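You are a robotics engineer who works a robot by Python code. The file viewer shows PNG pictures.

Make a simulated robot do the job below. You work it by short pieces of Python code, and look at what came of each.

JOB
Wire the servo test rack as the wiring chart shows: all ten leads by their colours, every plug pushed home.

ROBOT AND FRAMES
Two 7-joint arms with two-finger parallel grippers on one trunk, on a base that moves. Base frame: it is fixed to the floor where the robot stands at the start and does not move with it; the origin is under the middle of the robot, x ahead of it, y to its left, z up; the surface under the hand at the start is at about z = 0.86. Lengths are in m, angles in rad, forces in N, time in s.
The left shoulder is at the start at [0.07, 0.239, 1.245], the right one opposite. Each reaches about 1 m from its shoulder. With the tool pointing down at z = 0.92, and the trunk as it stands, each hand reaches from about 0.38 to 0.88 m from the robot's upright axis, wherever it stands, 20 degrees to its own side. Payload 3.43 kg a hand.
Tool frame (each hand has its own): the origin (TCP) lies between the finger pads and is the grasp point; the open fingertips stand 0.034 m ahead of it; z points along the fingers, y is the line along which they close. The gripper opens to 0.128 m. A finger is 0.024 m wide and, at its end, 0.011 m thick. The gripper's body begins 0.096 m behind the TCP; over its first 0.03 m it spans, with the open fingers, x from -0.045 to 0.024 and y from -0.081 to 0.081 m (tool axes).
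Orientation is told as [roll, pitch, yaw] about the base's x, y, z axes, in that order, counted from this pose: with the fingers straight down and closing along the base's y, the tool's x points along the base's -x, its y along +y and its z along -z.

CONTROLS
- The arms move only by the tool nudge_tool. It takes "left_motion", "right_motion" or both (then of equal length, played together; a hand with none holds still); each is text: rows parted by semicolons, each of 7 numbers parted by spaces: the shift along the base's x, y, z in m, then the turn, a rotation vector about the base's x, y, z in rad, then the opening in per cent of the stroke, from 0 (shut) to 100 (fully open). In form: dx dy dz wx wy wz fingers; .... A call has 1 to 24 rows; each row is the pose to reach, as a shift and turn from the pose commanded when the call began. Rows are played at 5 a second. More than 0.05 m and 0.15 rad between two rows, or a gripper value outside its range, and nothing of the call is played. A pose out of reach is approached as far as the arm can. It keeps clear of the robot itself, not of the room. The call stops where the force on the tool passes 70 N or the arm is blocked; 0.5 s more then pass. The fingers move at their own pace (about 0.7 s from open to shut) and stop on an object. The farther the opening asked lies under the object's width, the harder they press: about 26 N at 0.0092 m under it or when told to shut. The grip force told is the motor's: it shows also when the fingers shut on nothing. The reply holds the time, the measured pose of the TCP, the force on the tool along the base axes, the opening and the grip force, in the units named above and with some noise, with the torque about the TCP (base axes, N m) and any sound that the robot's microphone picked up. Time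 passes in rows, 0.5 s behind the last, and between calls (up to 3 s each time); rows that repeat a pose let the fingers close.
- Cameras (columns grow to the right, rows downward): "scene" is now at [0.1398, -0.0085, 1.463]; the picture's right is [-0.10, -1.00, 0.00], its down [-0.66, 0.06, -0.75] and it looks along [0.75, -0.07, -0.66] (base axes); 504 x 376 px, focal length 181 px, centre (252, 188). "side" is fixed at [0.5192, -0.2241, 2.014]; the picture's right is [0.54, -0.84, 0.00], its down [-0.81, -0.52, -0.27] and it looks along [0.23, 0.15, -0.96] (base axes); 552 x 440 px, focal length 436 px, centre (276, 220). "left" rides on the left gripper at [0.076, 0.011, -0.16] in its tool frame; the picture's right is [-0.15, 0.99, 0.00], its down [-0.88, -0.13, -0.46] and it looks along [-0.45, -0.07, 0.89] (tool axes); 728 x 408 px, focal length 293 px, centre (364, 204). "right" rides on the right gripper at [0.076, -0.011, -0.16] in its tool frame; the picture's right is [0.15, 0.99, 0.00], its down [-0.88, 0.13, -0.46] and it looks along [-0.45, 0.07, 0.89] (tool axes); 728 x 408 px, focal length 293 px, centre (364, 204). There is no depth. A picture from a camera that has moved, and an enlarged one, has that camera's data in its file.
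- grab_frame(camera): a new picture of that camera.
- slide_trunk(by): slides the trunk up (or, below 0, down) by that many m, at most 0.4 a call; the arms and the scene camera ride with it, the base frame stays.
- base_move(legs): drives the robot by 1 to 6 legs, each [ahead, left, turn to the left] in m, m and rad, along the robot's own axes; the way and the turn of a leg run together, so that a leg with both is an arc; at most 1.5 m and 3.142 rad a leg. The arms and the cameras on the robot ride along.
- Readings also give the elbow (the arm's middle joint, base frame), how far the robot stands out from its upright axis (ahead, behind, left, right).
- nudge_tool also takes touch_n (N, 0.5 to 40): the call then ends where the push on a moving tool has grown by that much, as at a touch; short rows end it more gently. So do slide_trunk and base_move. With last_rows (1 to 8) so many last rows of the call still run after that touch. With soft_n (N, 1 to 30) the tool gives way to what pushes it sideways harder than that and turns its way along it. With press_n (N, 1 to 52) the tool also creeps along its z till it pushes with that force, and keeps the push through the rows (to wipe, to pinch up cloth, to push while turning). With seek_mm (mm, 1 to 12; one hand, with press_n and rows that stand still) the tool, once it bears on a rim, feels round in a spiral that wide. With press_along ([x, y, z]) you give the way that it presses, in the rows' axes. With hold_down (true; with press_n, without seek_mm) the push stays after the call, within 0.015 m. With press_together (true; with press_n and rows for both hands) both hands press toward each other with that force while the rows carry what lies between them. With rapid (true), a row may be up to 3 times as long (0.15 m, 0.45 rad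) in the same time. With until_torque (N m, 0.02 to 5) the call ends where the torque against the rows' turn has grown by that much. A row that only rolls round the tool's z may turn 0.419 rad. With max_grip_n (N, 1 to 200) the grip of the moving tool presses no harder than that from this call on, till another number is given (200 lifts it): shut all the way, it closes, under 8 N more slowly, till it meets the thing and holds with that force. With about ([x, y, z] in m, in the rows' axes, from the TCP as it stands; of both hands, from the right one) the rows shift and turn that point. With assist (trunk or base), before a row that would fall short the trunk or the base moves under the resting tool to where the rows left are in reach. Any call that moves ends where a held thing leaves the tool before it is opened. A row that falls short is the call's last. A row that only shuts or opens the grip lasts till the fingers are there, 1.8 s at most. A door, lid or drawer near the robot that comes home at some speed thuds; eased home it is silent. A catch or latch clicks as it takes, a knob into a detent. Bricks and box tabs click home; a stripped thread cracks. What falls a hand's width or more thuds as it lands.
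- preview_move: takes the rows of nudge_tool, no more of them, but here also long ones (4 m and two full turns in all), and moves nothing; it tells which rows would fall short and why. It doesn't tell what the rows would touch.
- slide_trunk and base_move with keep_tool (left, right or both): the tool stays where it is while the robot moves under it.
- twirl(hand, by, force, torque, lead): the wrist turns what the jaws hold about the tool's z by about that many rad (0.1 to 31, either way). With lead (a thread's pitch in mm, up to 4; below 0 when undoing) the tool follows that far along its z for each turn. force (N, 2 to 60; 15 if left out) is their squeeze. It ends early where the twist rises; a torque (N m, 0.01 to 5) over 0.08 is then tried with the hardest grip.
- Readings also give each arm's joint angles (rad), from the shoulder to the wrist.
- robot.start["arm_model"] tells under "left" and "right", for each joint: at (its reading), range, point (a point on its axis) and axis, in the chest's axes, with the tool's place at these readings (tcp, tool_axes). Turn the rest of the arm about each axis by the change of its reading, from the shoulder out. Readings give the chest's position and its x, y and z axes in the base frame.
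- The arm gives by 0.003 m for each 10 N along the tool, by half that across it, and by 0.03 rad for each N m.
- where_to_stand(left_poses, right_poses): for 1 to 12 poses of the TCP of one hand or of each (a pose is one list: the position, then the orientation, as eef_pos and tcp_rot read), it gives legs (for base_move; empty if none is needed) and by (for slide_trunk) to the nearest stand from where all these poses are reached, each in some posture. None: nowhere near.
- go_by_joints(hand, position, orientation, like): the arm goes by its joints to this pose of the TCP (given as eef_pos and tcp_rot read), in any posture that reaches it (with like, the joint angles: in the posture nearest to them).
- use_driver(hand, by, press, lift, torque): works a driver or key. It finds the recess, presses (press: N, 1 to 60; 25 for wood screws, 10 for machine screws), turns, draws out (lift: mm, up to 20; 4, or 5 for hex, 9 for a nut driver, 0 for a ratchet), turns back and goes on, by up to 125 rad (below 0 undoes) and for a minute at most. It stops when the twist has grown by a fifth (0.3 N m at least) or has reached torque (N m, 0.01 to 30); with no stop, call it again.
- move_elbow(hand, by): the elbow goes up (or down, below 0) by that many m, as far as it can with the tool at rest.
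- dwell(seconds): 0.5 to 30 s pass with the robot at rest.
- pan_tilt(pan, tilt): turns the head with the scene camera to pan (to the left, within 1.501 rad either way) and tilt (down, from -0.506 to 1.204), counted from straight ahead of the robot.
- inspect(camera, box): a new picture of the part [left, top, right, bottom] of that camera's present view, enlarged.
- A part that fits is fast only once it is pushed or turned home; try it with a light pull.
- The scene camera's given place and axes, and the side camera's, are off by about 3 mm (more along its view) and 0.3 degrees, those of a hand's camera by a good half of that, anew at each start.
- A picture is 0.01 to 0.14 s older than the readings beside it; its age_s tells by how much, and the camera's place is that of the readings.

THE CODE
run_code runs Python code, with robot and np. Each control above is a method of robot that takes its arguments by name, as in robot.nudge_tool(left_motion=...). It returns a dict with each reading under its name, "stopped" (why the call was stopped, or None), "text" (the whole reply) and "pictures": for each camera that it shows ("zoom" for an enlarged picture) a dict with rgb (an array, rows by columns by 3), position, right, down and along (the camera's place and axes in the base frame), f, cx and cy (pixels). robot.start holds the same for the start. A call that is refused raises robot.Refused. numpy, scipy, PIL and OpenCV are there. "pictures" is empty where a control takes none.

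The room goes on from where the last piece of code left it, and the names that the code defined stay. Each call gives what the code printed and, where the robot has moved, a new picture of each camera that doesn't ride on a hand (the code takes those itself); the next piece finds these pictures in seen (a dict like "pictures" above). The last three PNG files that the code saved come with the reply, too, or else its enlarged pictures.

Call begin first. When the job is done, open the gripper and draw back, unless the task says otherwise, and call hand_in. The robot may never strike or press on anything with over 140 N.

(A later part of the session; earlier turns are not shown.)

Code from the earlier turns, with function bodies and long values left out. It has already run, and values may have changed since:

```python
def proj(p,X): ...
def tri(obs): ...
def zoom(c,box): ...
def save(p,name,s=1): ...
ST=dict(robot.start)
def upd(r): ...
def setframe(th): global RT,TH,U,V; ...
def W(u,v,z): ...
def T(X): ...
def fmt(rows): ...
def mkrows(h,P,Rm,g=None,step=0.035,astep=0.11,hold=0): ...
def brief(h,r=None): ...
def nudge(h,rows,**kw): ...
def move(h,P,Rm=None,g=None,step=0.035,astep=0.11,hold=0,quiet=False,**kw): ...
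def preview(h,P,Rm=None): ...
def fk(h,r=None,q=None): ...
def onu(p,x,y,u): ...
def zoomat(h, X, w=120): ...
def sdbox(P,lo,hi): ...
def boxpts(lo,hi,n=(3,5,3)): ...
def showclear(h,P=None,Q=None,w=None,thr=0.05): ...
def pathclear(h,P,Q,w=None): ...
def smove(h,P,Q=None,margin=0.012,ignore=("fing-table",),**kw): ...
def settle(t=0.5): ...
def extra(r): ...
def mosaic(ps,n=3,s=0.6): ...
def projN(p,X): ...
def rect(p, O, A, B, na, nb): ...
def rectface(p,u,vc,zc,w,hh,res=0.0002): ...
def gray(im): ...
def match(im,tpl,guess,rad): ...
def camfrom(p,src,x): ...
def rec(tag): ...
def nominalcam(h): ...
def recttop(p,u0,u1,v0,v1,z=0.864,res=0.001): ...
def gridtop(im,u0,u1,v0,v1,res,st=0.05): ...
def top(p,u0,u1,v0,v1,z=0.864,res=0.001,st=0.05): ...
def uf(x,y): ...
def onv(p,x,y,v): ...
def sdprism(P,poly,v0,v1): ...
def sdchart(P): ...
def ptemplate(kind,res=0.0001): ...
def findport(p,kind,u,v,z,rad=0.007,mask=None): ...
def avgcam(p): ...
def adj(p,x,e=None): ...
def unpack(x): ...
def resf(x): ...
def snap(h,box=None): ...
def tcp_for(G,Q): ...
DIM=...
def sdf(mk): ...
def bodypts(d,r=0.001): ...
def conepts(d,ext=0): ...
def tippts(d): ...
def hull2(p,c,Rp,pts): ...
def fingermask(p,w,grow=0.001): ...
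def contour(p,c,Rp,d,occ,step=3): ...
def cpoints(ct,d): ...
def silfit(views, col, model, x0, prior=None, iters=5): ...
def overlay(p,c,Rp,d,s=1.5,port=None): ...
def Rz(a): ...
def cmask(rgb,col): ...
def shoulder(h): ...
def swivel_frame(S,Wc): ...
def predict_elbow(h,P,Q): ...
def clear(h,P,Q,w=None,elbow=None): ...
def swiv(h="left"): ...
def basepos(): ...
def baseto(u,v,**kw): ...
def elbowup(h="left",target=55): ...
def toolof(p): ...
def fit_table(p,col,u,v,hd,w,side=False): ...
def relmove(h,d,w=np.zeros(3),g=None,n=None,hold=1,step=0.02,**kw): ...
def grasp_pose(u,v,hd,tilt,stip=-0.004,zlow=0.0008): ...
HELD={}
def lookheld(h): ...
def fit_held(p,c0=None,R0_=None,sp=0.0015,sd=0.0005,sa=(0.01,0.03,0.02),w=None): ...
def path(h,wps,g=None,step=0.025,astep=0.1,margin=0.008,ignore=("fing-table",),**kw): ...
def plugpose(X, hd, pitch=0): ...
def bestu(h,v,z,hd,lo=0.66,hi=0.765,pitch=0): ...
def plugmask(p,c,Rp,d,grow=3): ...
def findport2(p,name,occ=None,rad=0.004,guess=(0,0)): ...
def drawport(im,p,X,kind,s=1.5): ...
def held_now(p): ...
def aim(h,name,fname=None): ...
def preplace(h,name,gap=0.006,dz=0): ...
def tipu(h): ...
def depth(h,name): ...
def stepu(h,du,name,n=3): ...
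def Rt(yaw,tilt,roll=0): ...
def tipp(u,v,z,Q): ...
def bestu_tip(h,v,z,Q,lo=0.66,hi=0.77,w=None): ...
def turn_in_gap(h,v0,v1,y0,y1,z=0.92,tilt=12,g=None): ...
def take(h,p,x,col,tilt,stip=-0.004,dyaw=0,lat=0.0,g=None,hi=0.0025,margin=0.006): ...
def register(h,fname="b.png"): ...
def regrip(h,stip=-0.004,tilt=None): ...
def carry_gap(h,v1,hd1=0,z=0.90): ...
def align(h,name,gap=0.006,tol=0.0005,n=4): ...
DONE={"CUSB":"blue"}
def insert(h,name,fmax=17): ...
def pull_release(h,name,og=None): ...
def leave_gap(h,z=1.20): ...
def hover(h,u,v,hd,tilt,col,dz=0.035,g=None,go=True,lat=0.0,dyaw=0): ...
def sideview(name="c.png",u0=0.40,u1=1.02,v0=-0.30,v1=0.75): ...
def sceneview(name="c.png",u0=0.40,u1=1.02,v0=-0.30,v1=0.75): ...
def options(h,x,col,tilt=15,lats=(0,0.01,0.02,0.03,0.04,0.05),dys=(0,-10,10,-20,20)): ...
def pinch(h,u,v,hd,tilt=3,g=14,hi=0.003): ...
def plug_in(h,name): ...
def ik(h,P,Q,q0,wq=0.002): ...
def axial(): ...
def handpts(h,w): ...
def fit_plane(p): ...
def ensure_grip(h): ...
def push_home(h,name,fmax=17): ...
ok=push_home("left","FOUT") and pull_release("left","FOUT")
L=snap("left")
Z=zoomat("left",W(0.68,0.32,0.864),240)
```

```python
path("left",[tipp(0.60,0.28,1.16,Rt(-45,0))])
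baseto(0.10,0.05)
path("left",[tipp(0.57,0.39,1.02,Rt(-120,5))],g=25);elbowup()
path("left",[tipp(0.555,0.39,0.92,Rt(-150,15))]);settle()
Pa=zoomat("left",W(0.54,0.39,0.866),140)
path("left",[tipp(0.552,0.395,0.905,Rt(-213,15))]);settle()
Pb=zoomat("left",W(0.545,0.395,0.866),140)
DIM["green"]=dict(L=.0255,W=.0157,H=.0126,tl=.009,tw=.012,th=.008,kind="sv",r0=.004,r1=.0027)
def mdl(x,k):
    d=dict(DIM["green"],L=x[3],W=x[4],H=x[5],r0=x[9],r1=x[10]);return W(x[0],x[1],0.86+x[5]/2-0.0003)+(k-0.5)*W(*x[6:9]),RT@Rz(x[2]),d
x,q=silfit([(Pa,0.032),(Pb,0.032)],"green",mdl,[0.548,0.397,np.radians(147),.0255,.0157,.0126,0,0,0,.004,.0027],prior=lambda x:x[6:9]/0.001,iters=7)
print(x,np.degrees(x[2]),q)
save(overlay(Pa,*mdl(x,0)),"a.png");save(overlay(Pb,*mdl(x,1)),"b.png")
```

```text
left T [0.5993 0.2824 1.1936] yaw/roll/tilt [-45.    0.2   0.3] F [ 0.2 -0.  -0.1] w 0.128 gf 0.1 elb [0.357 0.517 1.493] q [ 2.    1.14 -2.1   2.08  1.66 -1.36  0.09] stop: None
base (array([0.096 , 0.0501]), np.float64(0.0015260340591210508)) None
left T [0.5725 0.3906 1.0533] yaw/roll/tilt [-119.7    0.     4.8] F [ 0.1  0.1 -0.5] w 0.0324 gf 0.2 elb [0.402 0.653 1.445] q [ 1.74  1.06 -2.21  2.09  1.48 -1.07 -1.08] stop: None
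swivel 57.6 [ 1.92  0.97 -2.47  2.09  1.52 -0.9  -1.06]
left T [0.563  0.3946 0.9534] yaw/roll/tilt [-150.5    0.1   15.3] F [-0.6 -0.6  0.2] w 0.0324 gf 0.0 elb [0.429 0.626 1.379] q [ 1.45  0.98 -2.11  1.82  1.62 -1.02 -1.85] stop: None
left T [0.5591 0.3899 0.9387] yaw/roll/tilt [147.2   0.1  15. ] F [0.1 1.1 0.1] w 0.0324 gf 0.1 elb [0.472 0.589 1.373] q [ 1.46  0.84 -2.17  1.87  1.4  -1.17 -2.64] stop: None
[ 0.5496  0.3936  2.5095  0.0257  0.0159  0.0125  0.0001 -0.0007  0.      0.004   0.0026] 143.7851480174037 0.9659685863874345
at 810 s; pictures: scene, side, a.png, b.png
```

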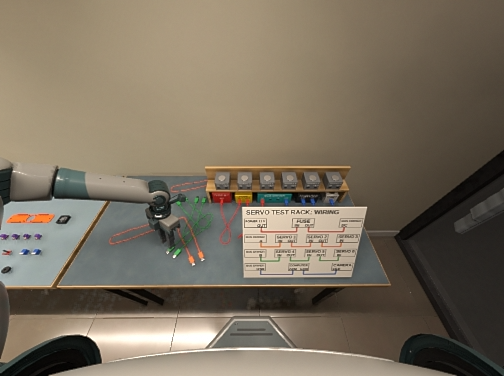

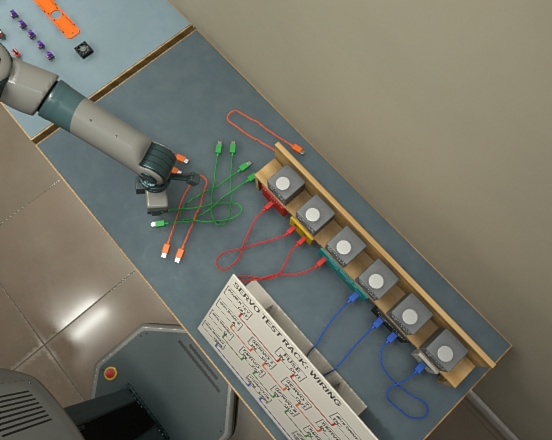

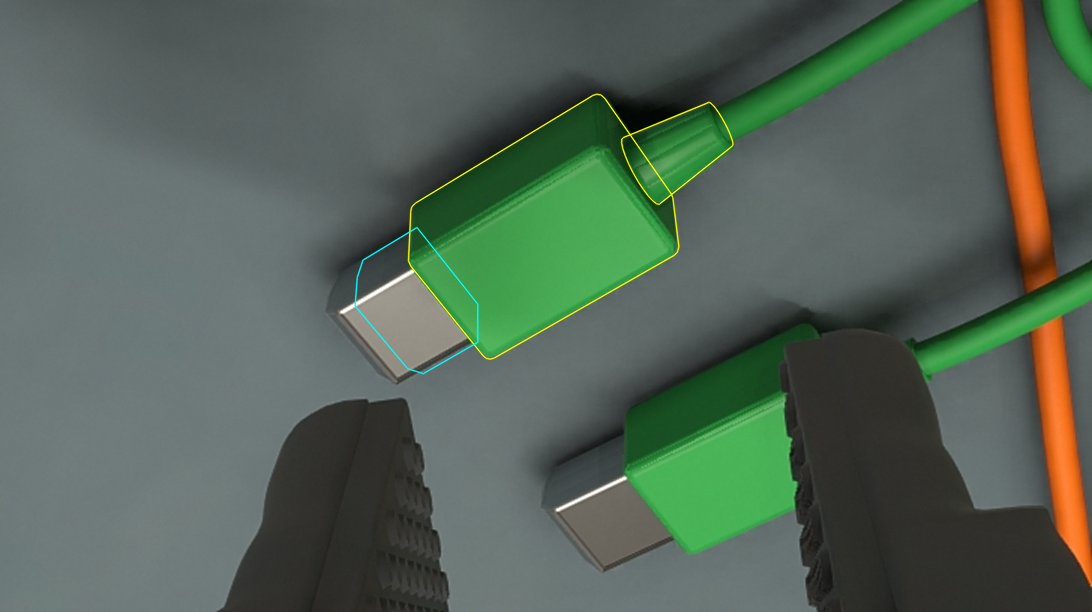

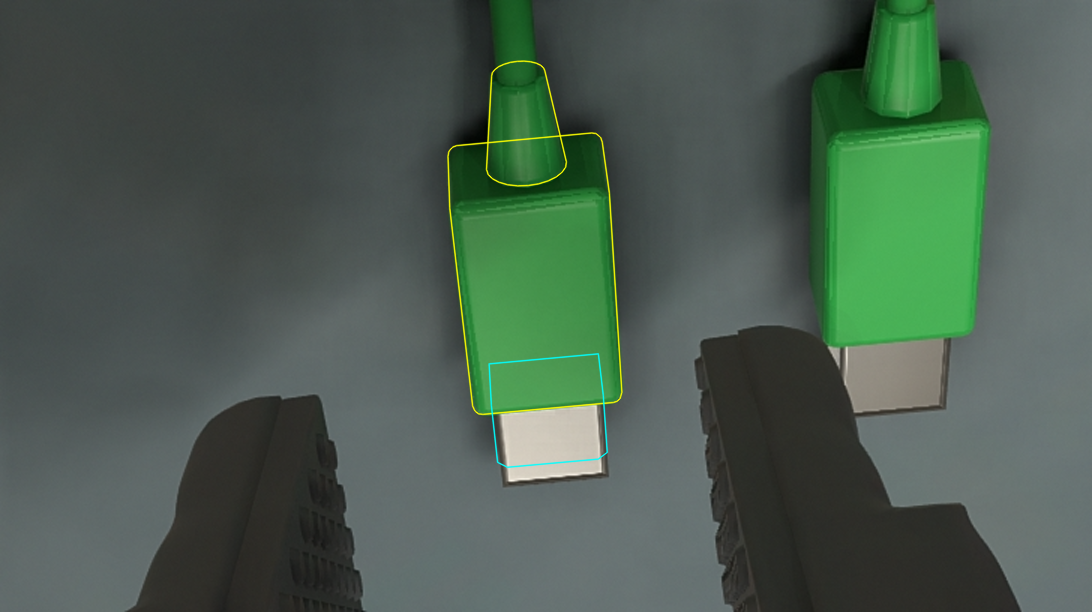

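```python
DIM["green"].update(tl=.012,W=.0158,L=.0256,H=.0125);DIM["orange"]=DIM["green"]
x,q,M=fit_table(Pb,"green",0.5496,0.3936,143.8,0.032)
P2=take("left",Pb,x,"green",15);ensure_grip("left")
path("left",[plugpose((0.555,0.39,0.90),144),plugpose((0.60,0.37,0.99),150),plugpose((0.68,0.33,1.06),175),plugpose((0.72,0.32,1.12),-160)],step=0.008,astep=0.05);settle()
upd(robot.pan_tilt(pan=0.35,tilt=0.85))
def scenezoom(X,w=150,name="a.png"):
    s=snap("scene");x,y=proj(s,W(*X));hh=w*376/504;x=np.clip(x,w/2,504-w/2);y=np.clip(y,hh/2,376-hh/2)
    z=zoom("scene",[x-w/2,y-hh/2,x+w/2,y+hh/2]);save(z,name,2);return z
scenezoom((0.68,0.33,0.95),150);save(snap("left"),"c.png",1.5)
```

```text
plug on table u,v,hd [0.5497 0.3933] 144.1 q 1.0
  | stopped in row 10 (left hand): the force on the tool changed by as much as was asked; the commanded pose now lies on the row's line, as far along as the tool got
touch dz mm -0.8
left T [0.5599 0.3861 0.8963] yaw/roll/tilt [144.3   0.1  15.1] F [-0.3 -0.4  0.5] w 0.0151 gf 25.9 elb [0.48  0.577 1.344] q [ 1.38  0.79 -2.17  1.79  1.35 -1.13 -2.67] stop: None
along its axis mm [-0.55  0.06] q 0.92
in hand: shift mm (plug axes) [-0.08  0.05  0.02] turn deg [-0.  -0.9 -0. ] q 1.0
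axial mm 3.4 w 0.0151
left T [0.7311 0.3242 1.1491] yaw/roll/tilt [-160.2   -0.2   15. ] F [ 0.1 -0.2  0.1] w 0.0151 gf 26.3 elb [0.518 0.536 1.461] q [ 1.7   0.69 -1.92  1.44  1.93 -1.44 -2.12] stop: None
at 828 s; pictures: scene, side, b.png, a.png, c.png
```

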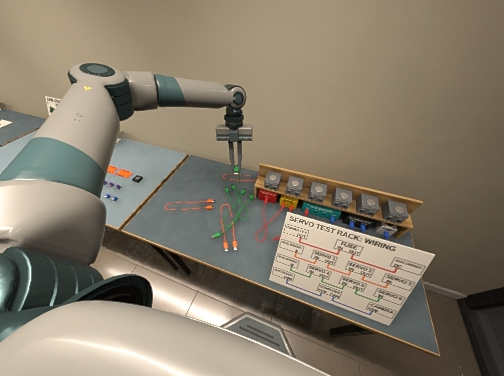

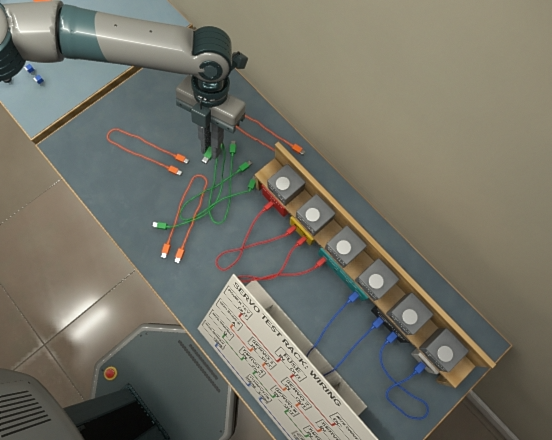

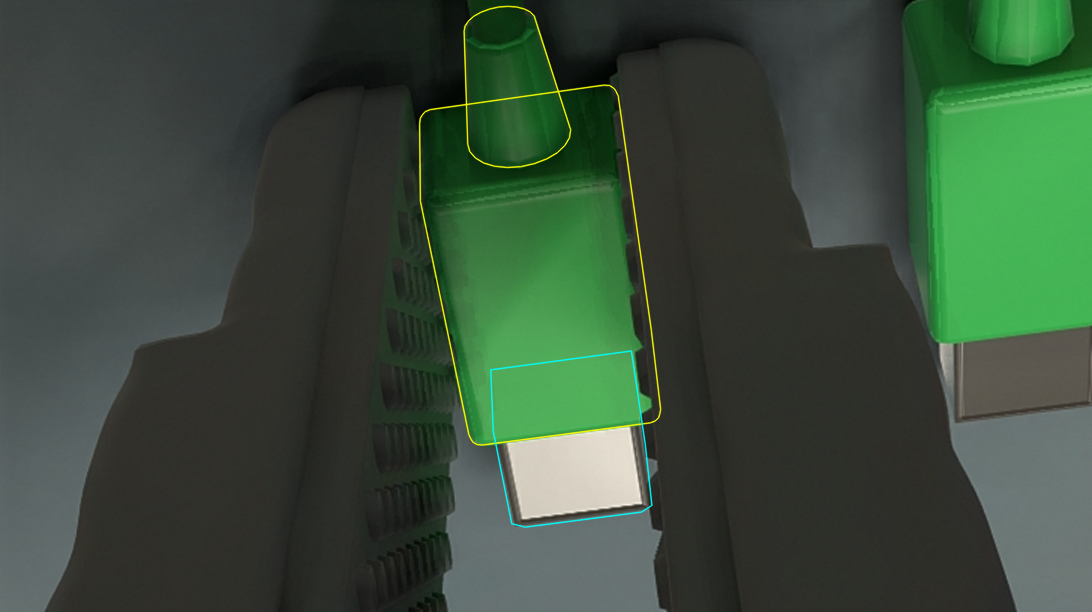

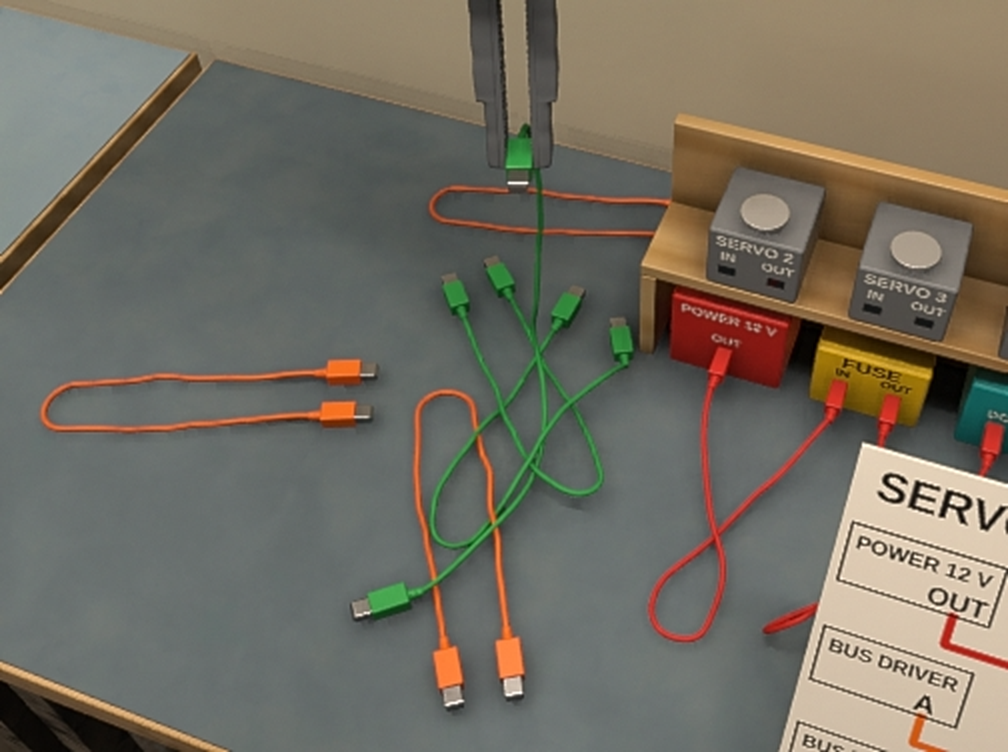

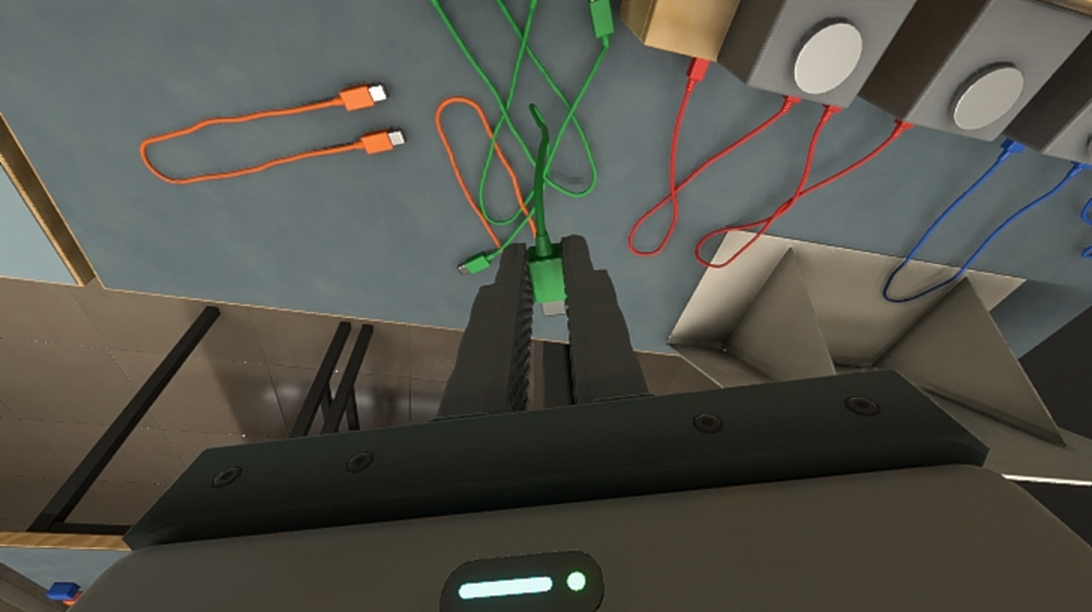

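```python
path("left",[plugpose((0.70,0.32,1.25),-160)],step=0.006);settle()
scenezoom((0.68,0.33,0.92),110,"a.png")
path("left",[plugpose((0.67,0.32,1.33),-160)],step=0.005);settle()
scenezoom((0.68,0.33,0.92),110,"b.png")
```

```text
left T [0.7119 0.3241 1.2802] yaw/roll/tilt [-160.1    0.3   15. ] F [-0.2 -0.9 -0.4] w 0.0151 gf 25.7 elb [0.495 0.554 1.526] q [ 1.9   0.72 -1.88  1.51  2.06 -1.62 -2.06] stop: None
left T [0.6814 0.3228 1.3607] yaw/roll/tilt [-160.2   -0.4   15. ] F [ 0.2 -0.5 -0.4] w 0.0151 gf 25.9 elb [0.476 0.557 1.566] q [ 2.04  0.74 -1.86  1.56  2.14 -1.73 -2.  ] stop: None
at 840 s; pictures: scene, side, a.png, b.png
```

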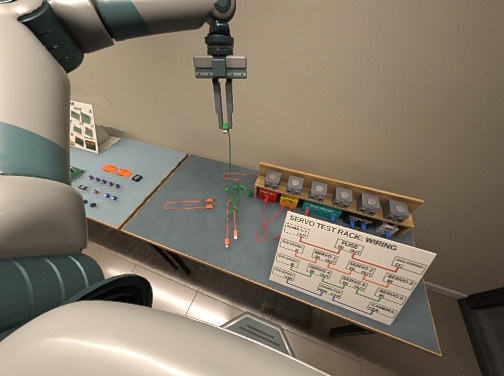

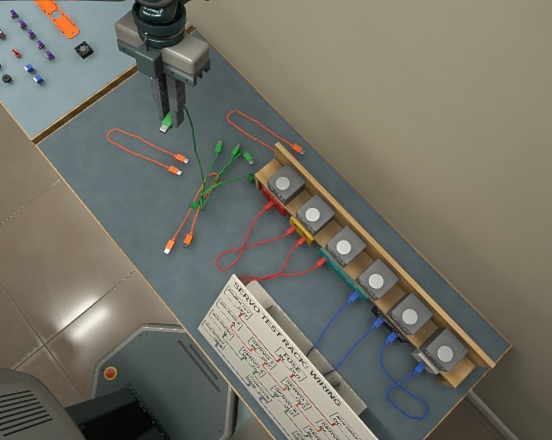

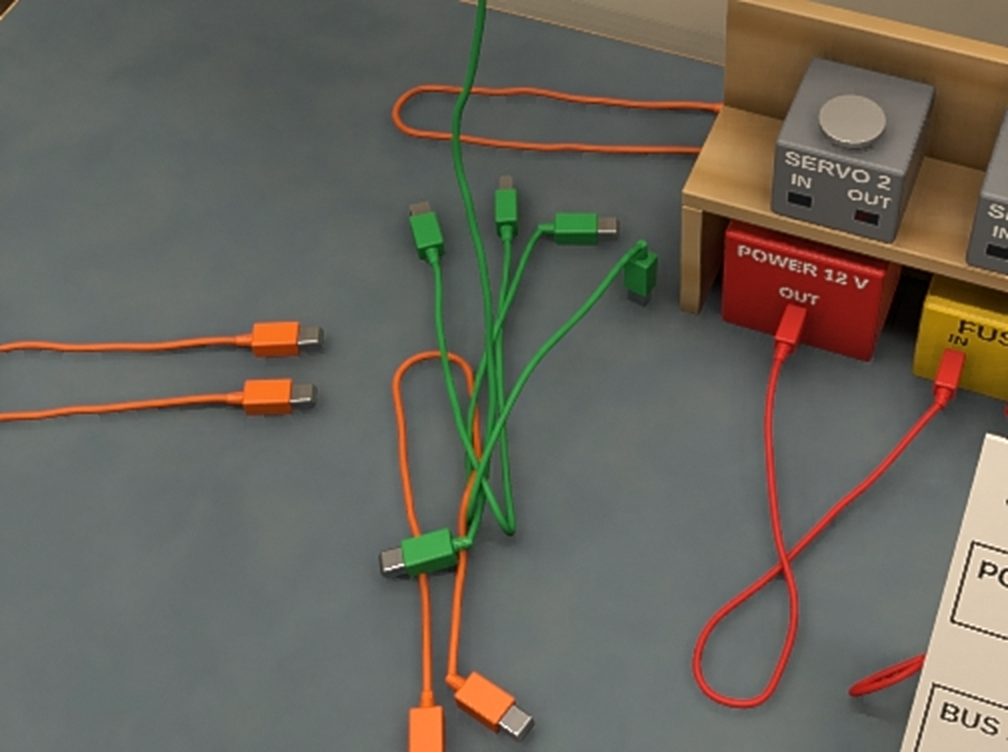

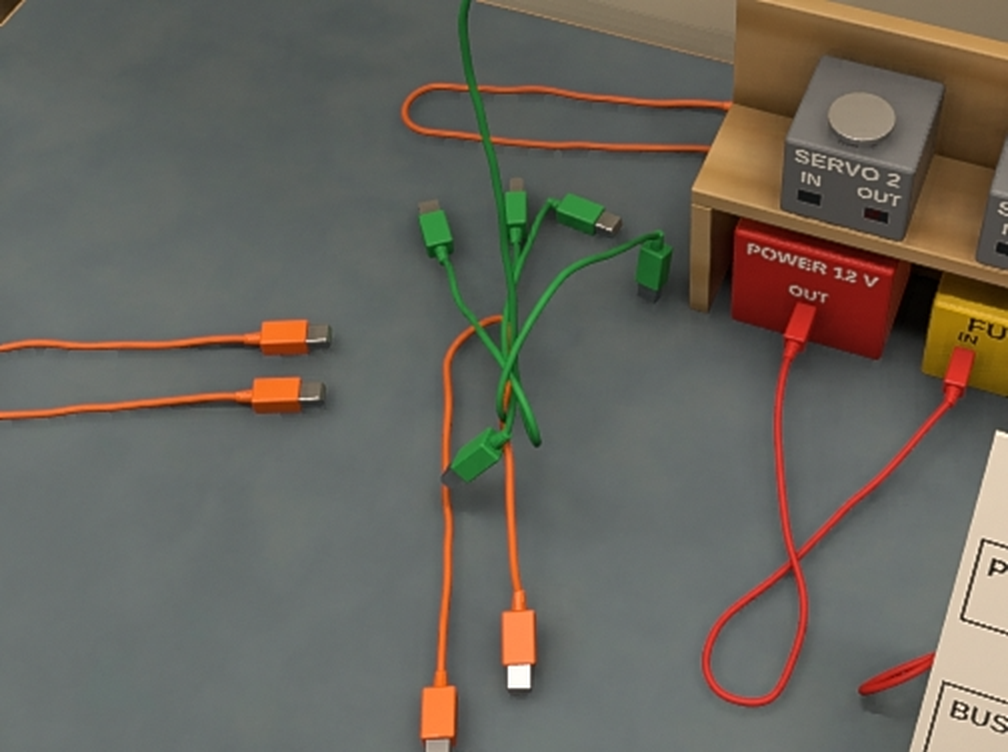

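```python
def sidezoom(X,w=110,name="a.png"):
    s=snap("side");x,y=proj(s,W(*X));hh=w*440/552;x=np.clip(x,w/2,552-w/2);y=np.clip(y,hh/2,440-hh/2)
    z=zoom("side",[x-w/2,y-hh/2,x+w/2,y+hh/2]);save(z,name,1.8);return z
sidezoom((0.69,0.33,0.92),110,"a.png")
save(zoomat("left",W(0.70,0.33,0.92),200),"b.png",1.5)
scenezoom((0.68,0.33,0.95),84,"c.png")
```

```text
at 840 s; pictures: a.png, b.png, c.png
```

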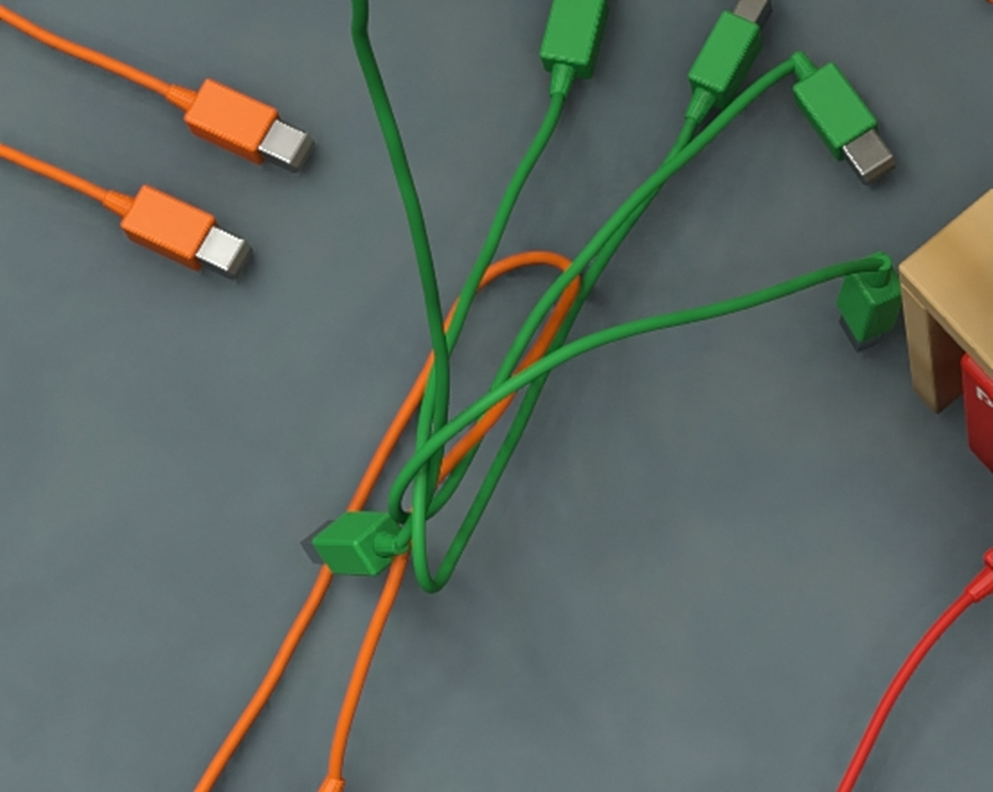

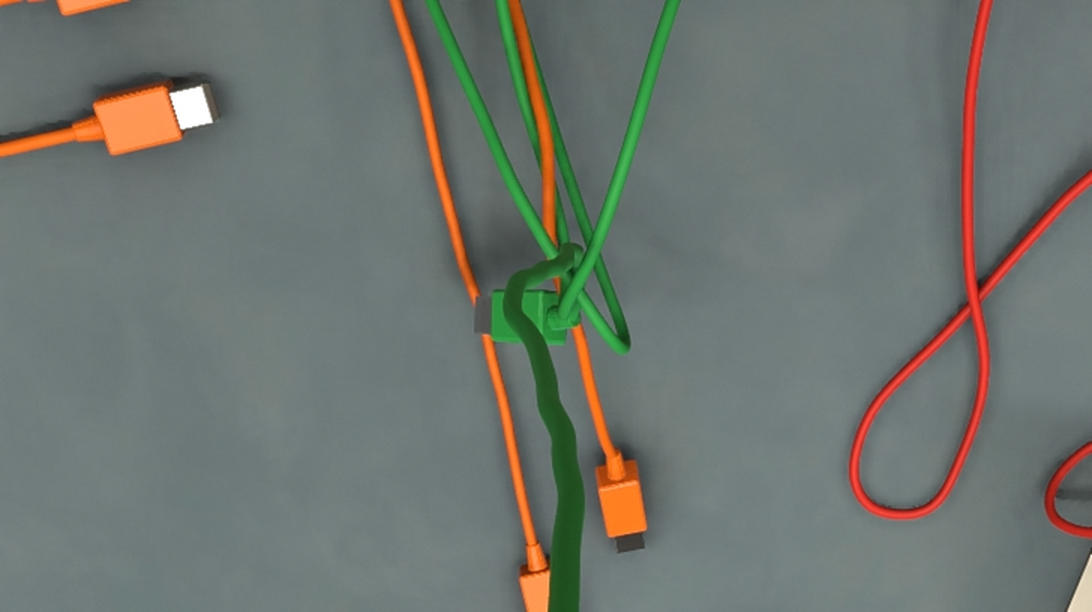

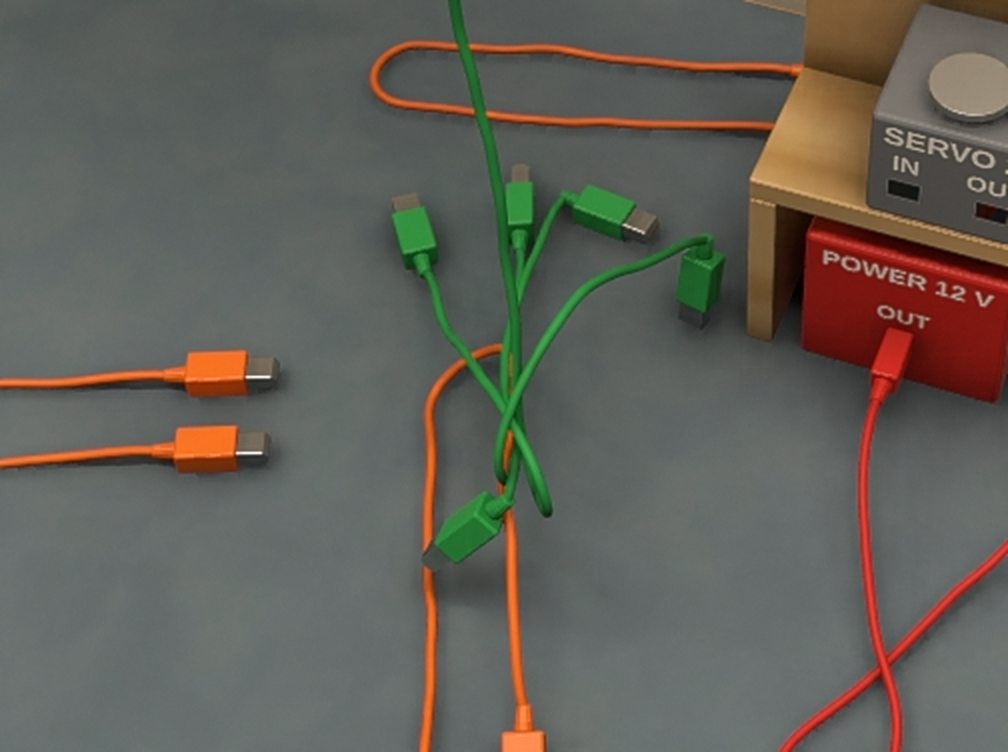

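```python
path("left",[plugpose((0.67,0.35,1.375),-160)],step=0.005);settle(1)
scenezoom((0.68,0.33,0.97),100,"a.png")
path("left",[plugpose((0.66,0.39,1.41),-150)],step=0.005);settle(1)
scenezoom((0.68,0.33,0.97),100,"b.png");sidezoom((0.69,0.35,0.92),130,"c.png")
```

```text
left T [0.6826 0.3535 1.406 ] yaw/roll/tilt [-160.1    0.2   15.2] F [ 0.3  0.5 -0.5] w 0.0151 gf 26.4 elb [0.46  0.566 1.581] q [ 2.08  0.77 -1.84  1.49  2.16 -1.83 -2.05] stop: None
left T [0.6695 0.3967 1.4409] yaw/roll/tilt [-149.9    0.1   14.9] F [ 0.9 -0.4 -0.7] w 0.0151 gf 26.5 elb [0.429 0.587 1.593] q [ 2.16  0.84 -1.86  1.46  2.18 -1.88 -1.95] stop: None
at 849 s; pictures: scene, side, a.png, b.png, c.png
```

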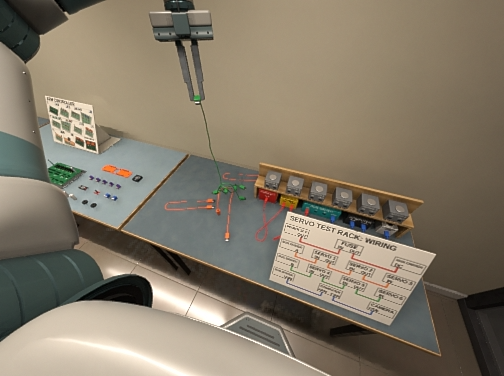

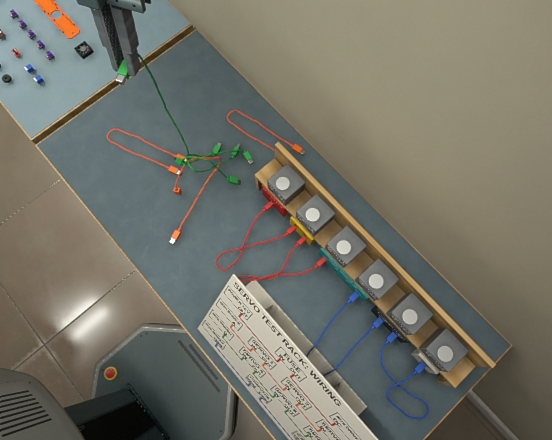

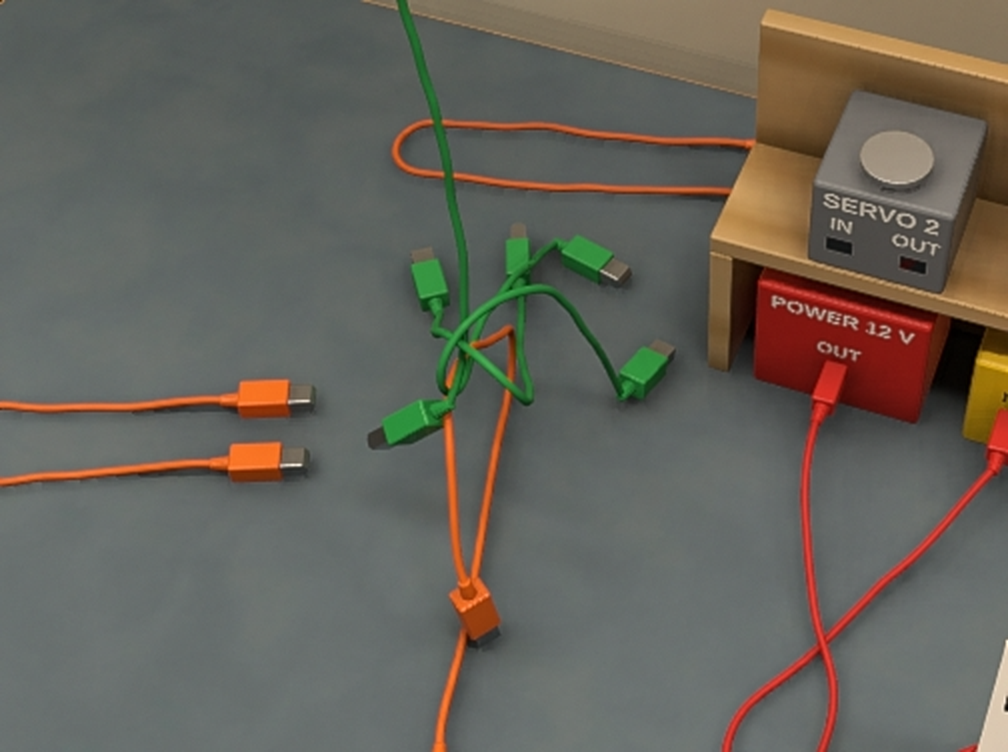

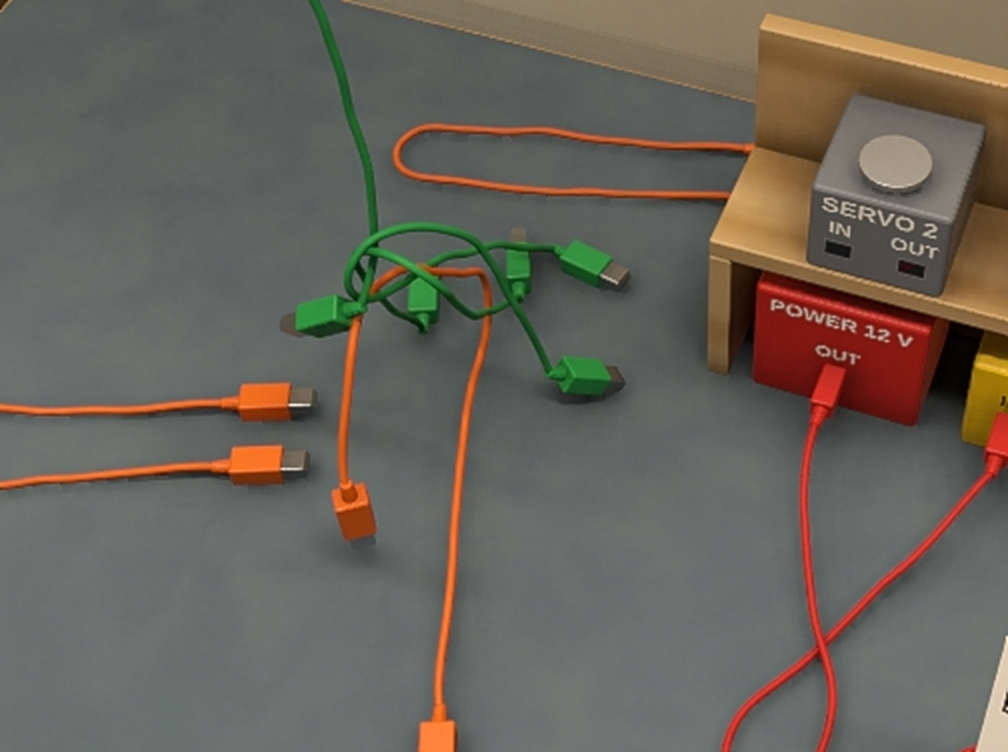

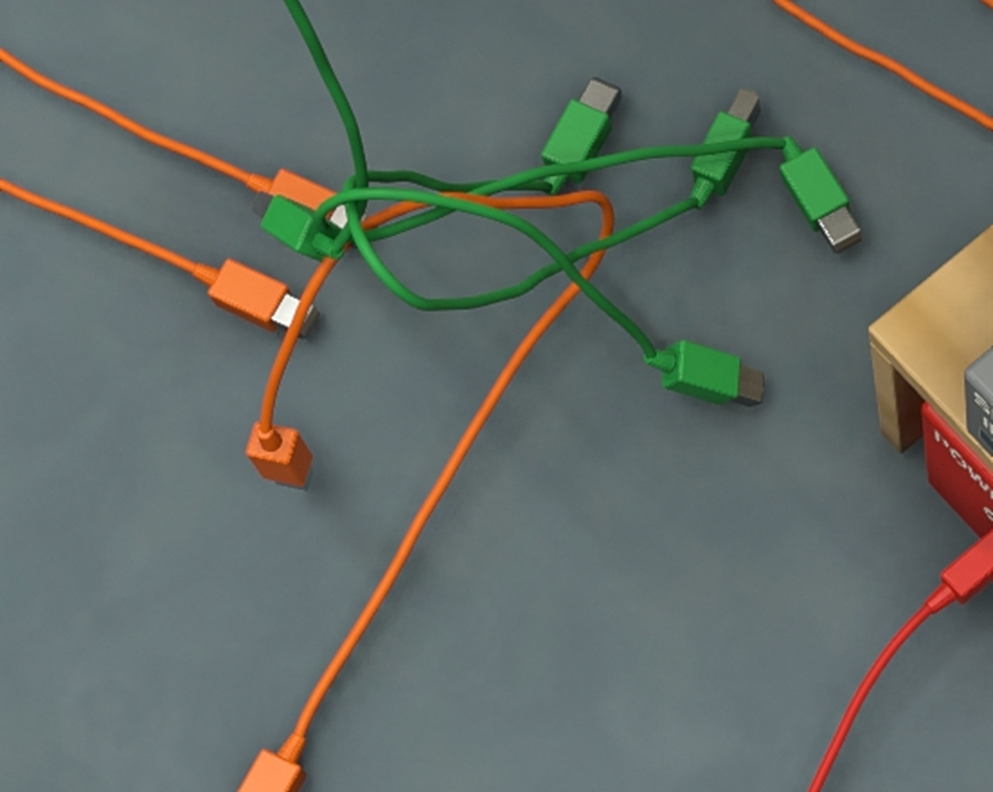

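```python
rows=[]
for k in range(10): rows+= [[0,0,-0.045,0,0,0,0],[0,0,0,0,0,0,0]]
nudge("left",rows);settle(1)
scenezoom((0.68,0.33,0.97),100,"a.png")
```

```text
at 856 s; pictures: scene, side, a.png
```

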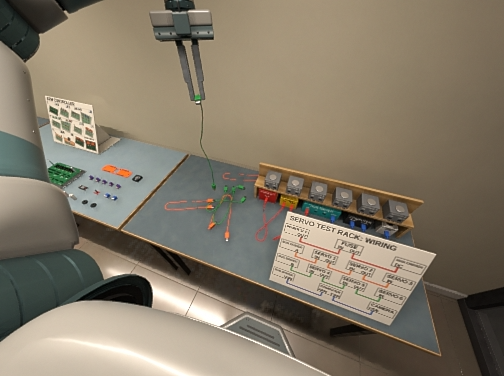

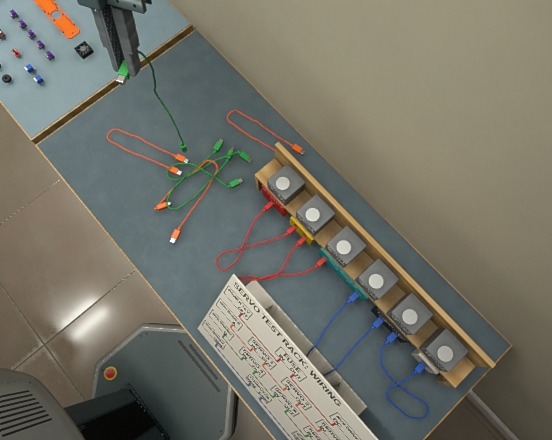

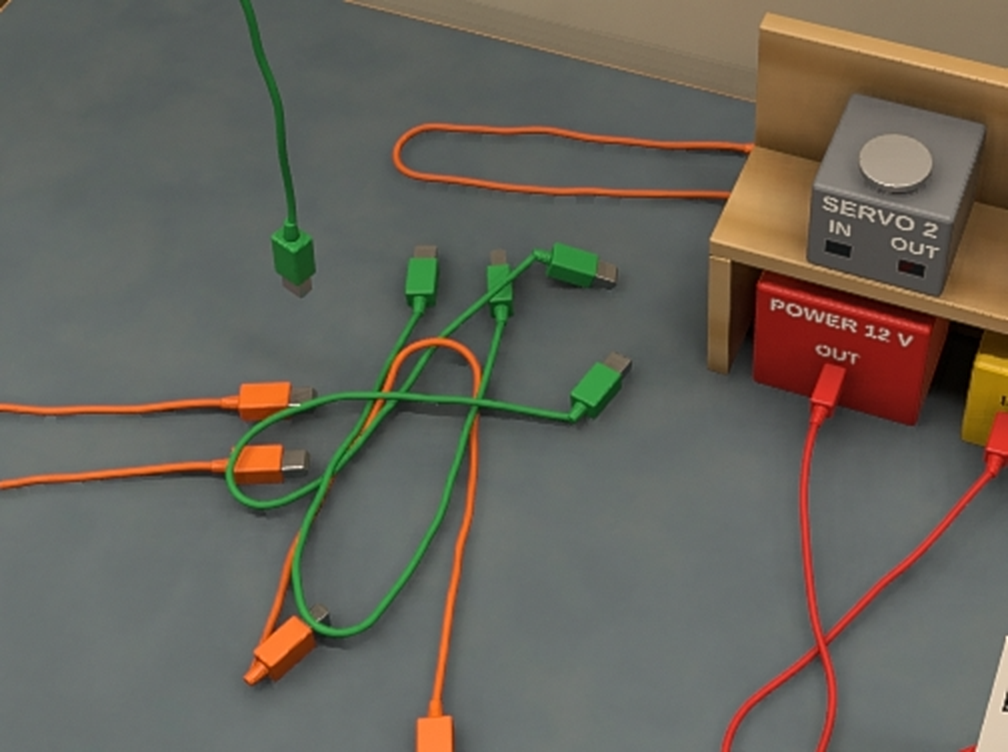

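```python
path("left",[plugpose((0.60,0.30,1.36),-100),plugpose((0.55,0.19,1.34),-40)],step=0.01,astep=0.06);settle(2)
Zs=sidezoom((0.52,0.22,0.92),110,"a.png");Zc=scenezoom((0.52,0.22,0.92),84,"b.png")
p=lookheld("left");c,Rr,M=held_now(p)
```

```text
left T [0.5423 0.1978 1.3716] yaw/roll/tilt [-40.   -0.1  15.2] F [-0.3  0.6  0. ] w 0.0152 gf 25.9 elb [0.382 0.548 1.693] q [ 2.51  0.71 -2.12  2.34  2.   -1.03  0.7 ] stop: None
in hand: shift mm (plug axes) [0.07 0.13 0.01] turn deg [ 0.   0.2 -0.3] q 0.91
at 872 s; pictures: scene, side, a.png, b.png
```

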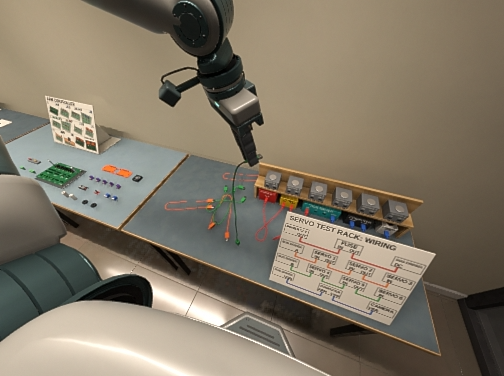

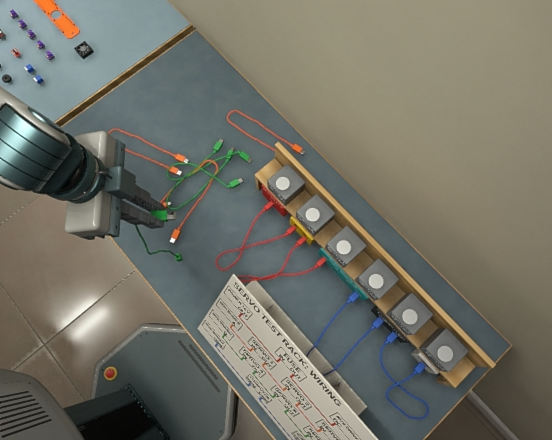

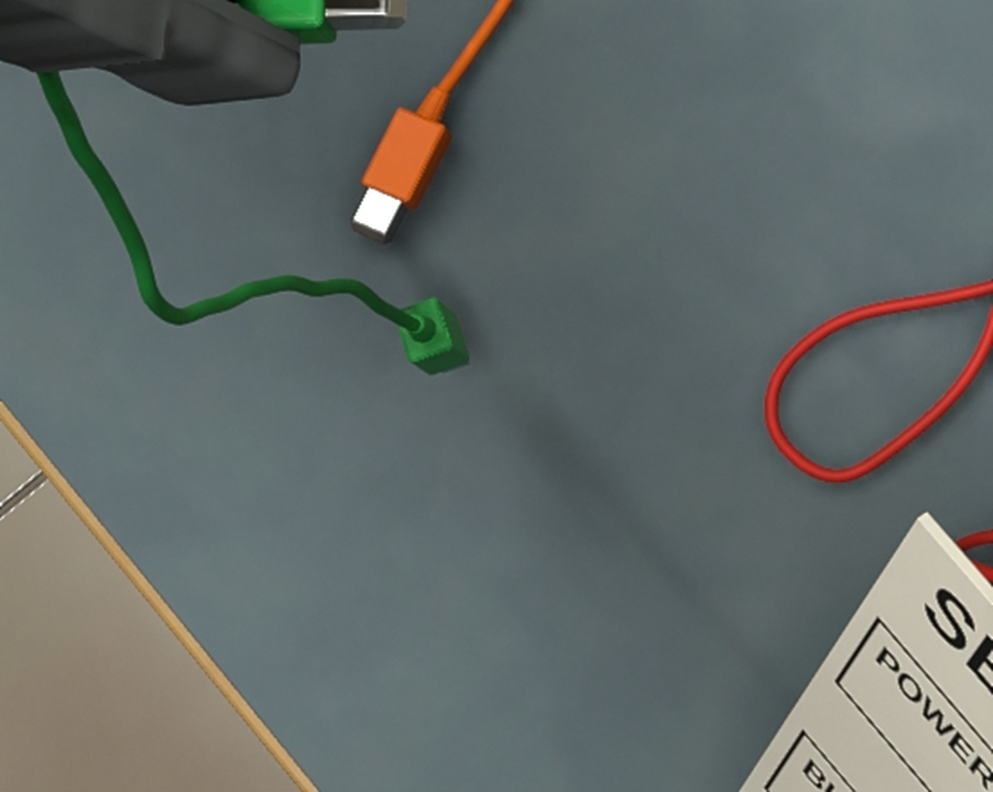

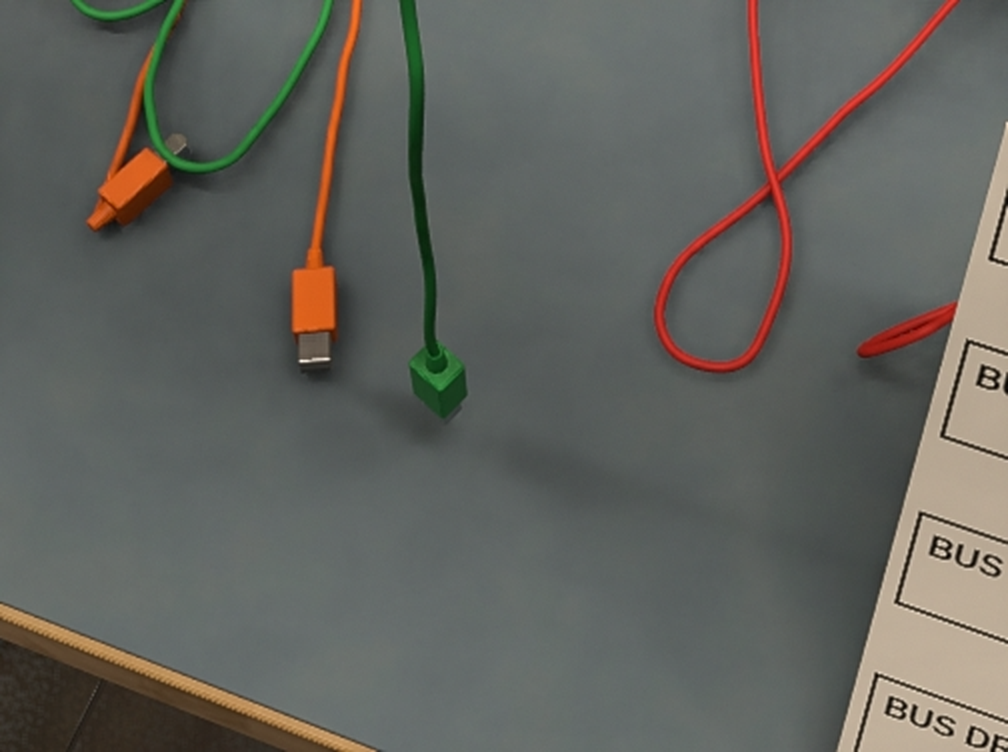

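```python
X,e=tri([(Zs,424/1.8,328/1.8),(Zc,436/2,358/2)]);X=T(X);print(X,e)
d=np.array([0.485,0.215])-X[:2];z0=1.34-(X[2]-0.86-0.040);print(d,z0)
c0=np.array([0.55,0.19])+d
path("left",[plugpose((c0[0],c0[1],z0+0.015),-40)],step=0.01);settle(2)
path("left",[plugpose((c0[0],c0[1],z0),-40),plugpose((c0[0]+0.05,c0[1]-0.018,z0-0.03),-40),plugpose((c0[0]+0.11,c0[1]-0.04,z0-0.075),-45)],step=0.006);settle()
scenezoom((0.52,0.22,0.88),84,"a.png")
baseto(0.10,-0.18,keep_tool="left");elbowup()
path("left",[plugpose((0.695,0.08,1.10),-55),plugpose((0.705,0.0,0.99),-55),plugpose((0.735,-0.06,0.93),-20),plugpose((0.752,-0.088,0.91),0)],step=0.012);settle();elbowup()
upd(robot.pan_tilt(pan=0.35,tilt=0.85))
scenezoom((0.55,0.22,0.88),110,"b.png");save(snap("left"),"c.png",1.5)
```

```text
[0.5174 0.2488 0.9264] [array([0.7, 1.2]), array([-0.7, -0.5])]
[-0.0324 -0.0338] 1.3135949193493262
left T [0.5095 0.1629 1.3593] yaw/roll/tilt [-39.9   0.4  14.7] F [-1.1  0.5 -0.3] w 0.0151 gf 26.0 elb [0.396 0.512 1.713] q [ 2.51  0.61 -2.09  2.41  1.96 -0.96  0.87] stop: None
left T [0.6195 0.1256 1.2694] yaw/roll/tilt [-44.7   0.1  15. ] F [-0.3  0.3 -1.3] w 0.0151 gf 26.0 elb [0.488 0.458 1.654] q [ 2.24  0.47 -2.19  2.16  1.76 -0.85  0.74] stop: None
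base (array([ 0.0978, -0.1803]), np.float64(0.005526034059121054)) None
  | left hand out of reach, approached as far as the arm can: row 1
swivel 62.7 [ 2.5   0.95 -2.56  2.18  1.86 -0.92  0.15]
Traceback (most recent call last):
  File "code87", line 9, in <module>
    path("left",[plugpose((0.695,0.08,1.10),-55),plugpose((0.705,0.0,0.99),-55),plugpose((0.735,-0.06,0.93),-20),plugpose((0.752,-0.088,0.91),0)],step=0.012);settle();elbowup()
    ~~~~^^^^^^^^^^^^^^^^^^^^^^^^^^^^^^^^^^^^^^^^^^^^^^^^^^^^^^^^^^^^^^^^^^^^^^^^^^^^^^^^^^^^^^^^^^^^^^^^^^^^^^^^^^^^^^^^^^^^^^^^^^^^^^^^^^^^^^^^^^^^^^^^^^^^^
  File "code33", line 19, in path
    if bad: raise RuntimeError("path too close: %s"%bad)
            ^^^^^^^^^^^^^^^^^^^^^^^^^^^^^^^^^^^^^^^^^^^^
RuntimeError: path too close: {'cam-chart': -0.001}
at 890 s; pictures: scene, side, a.png
```

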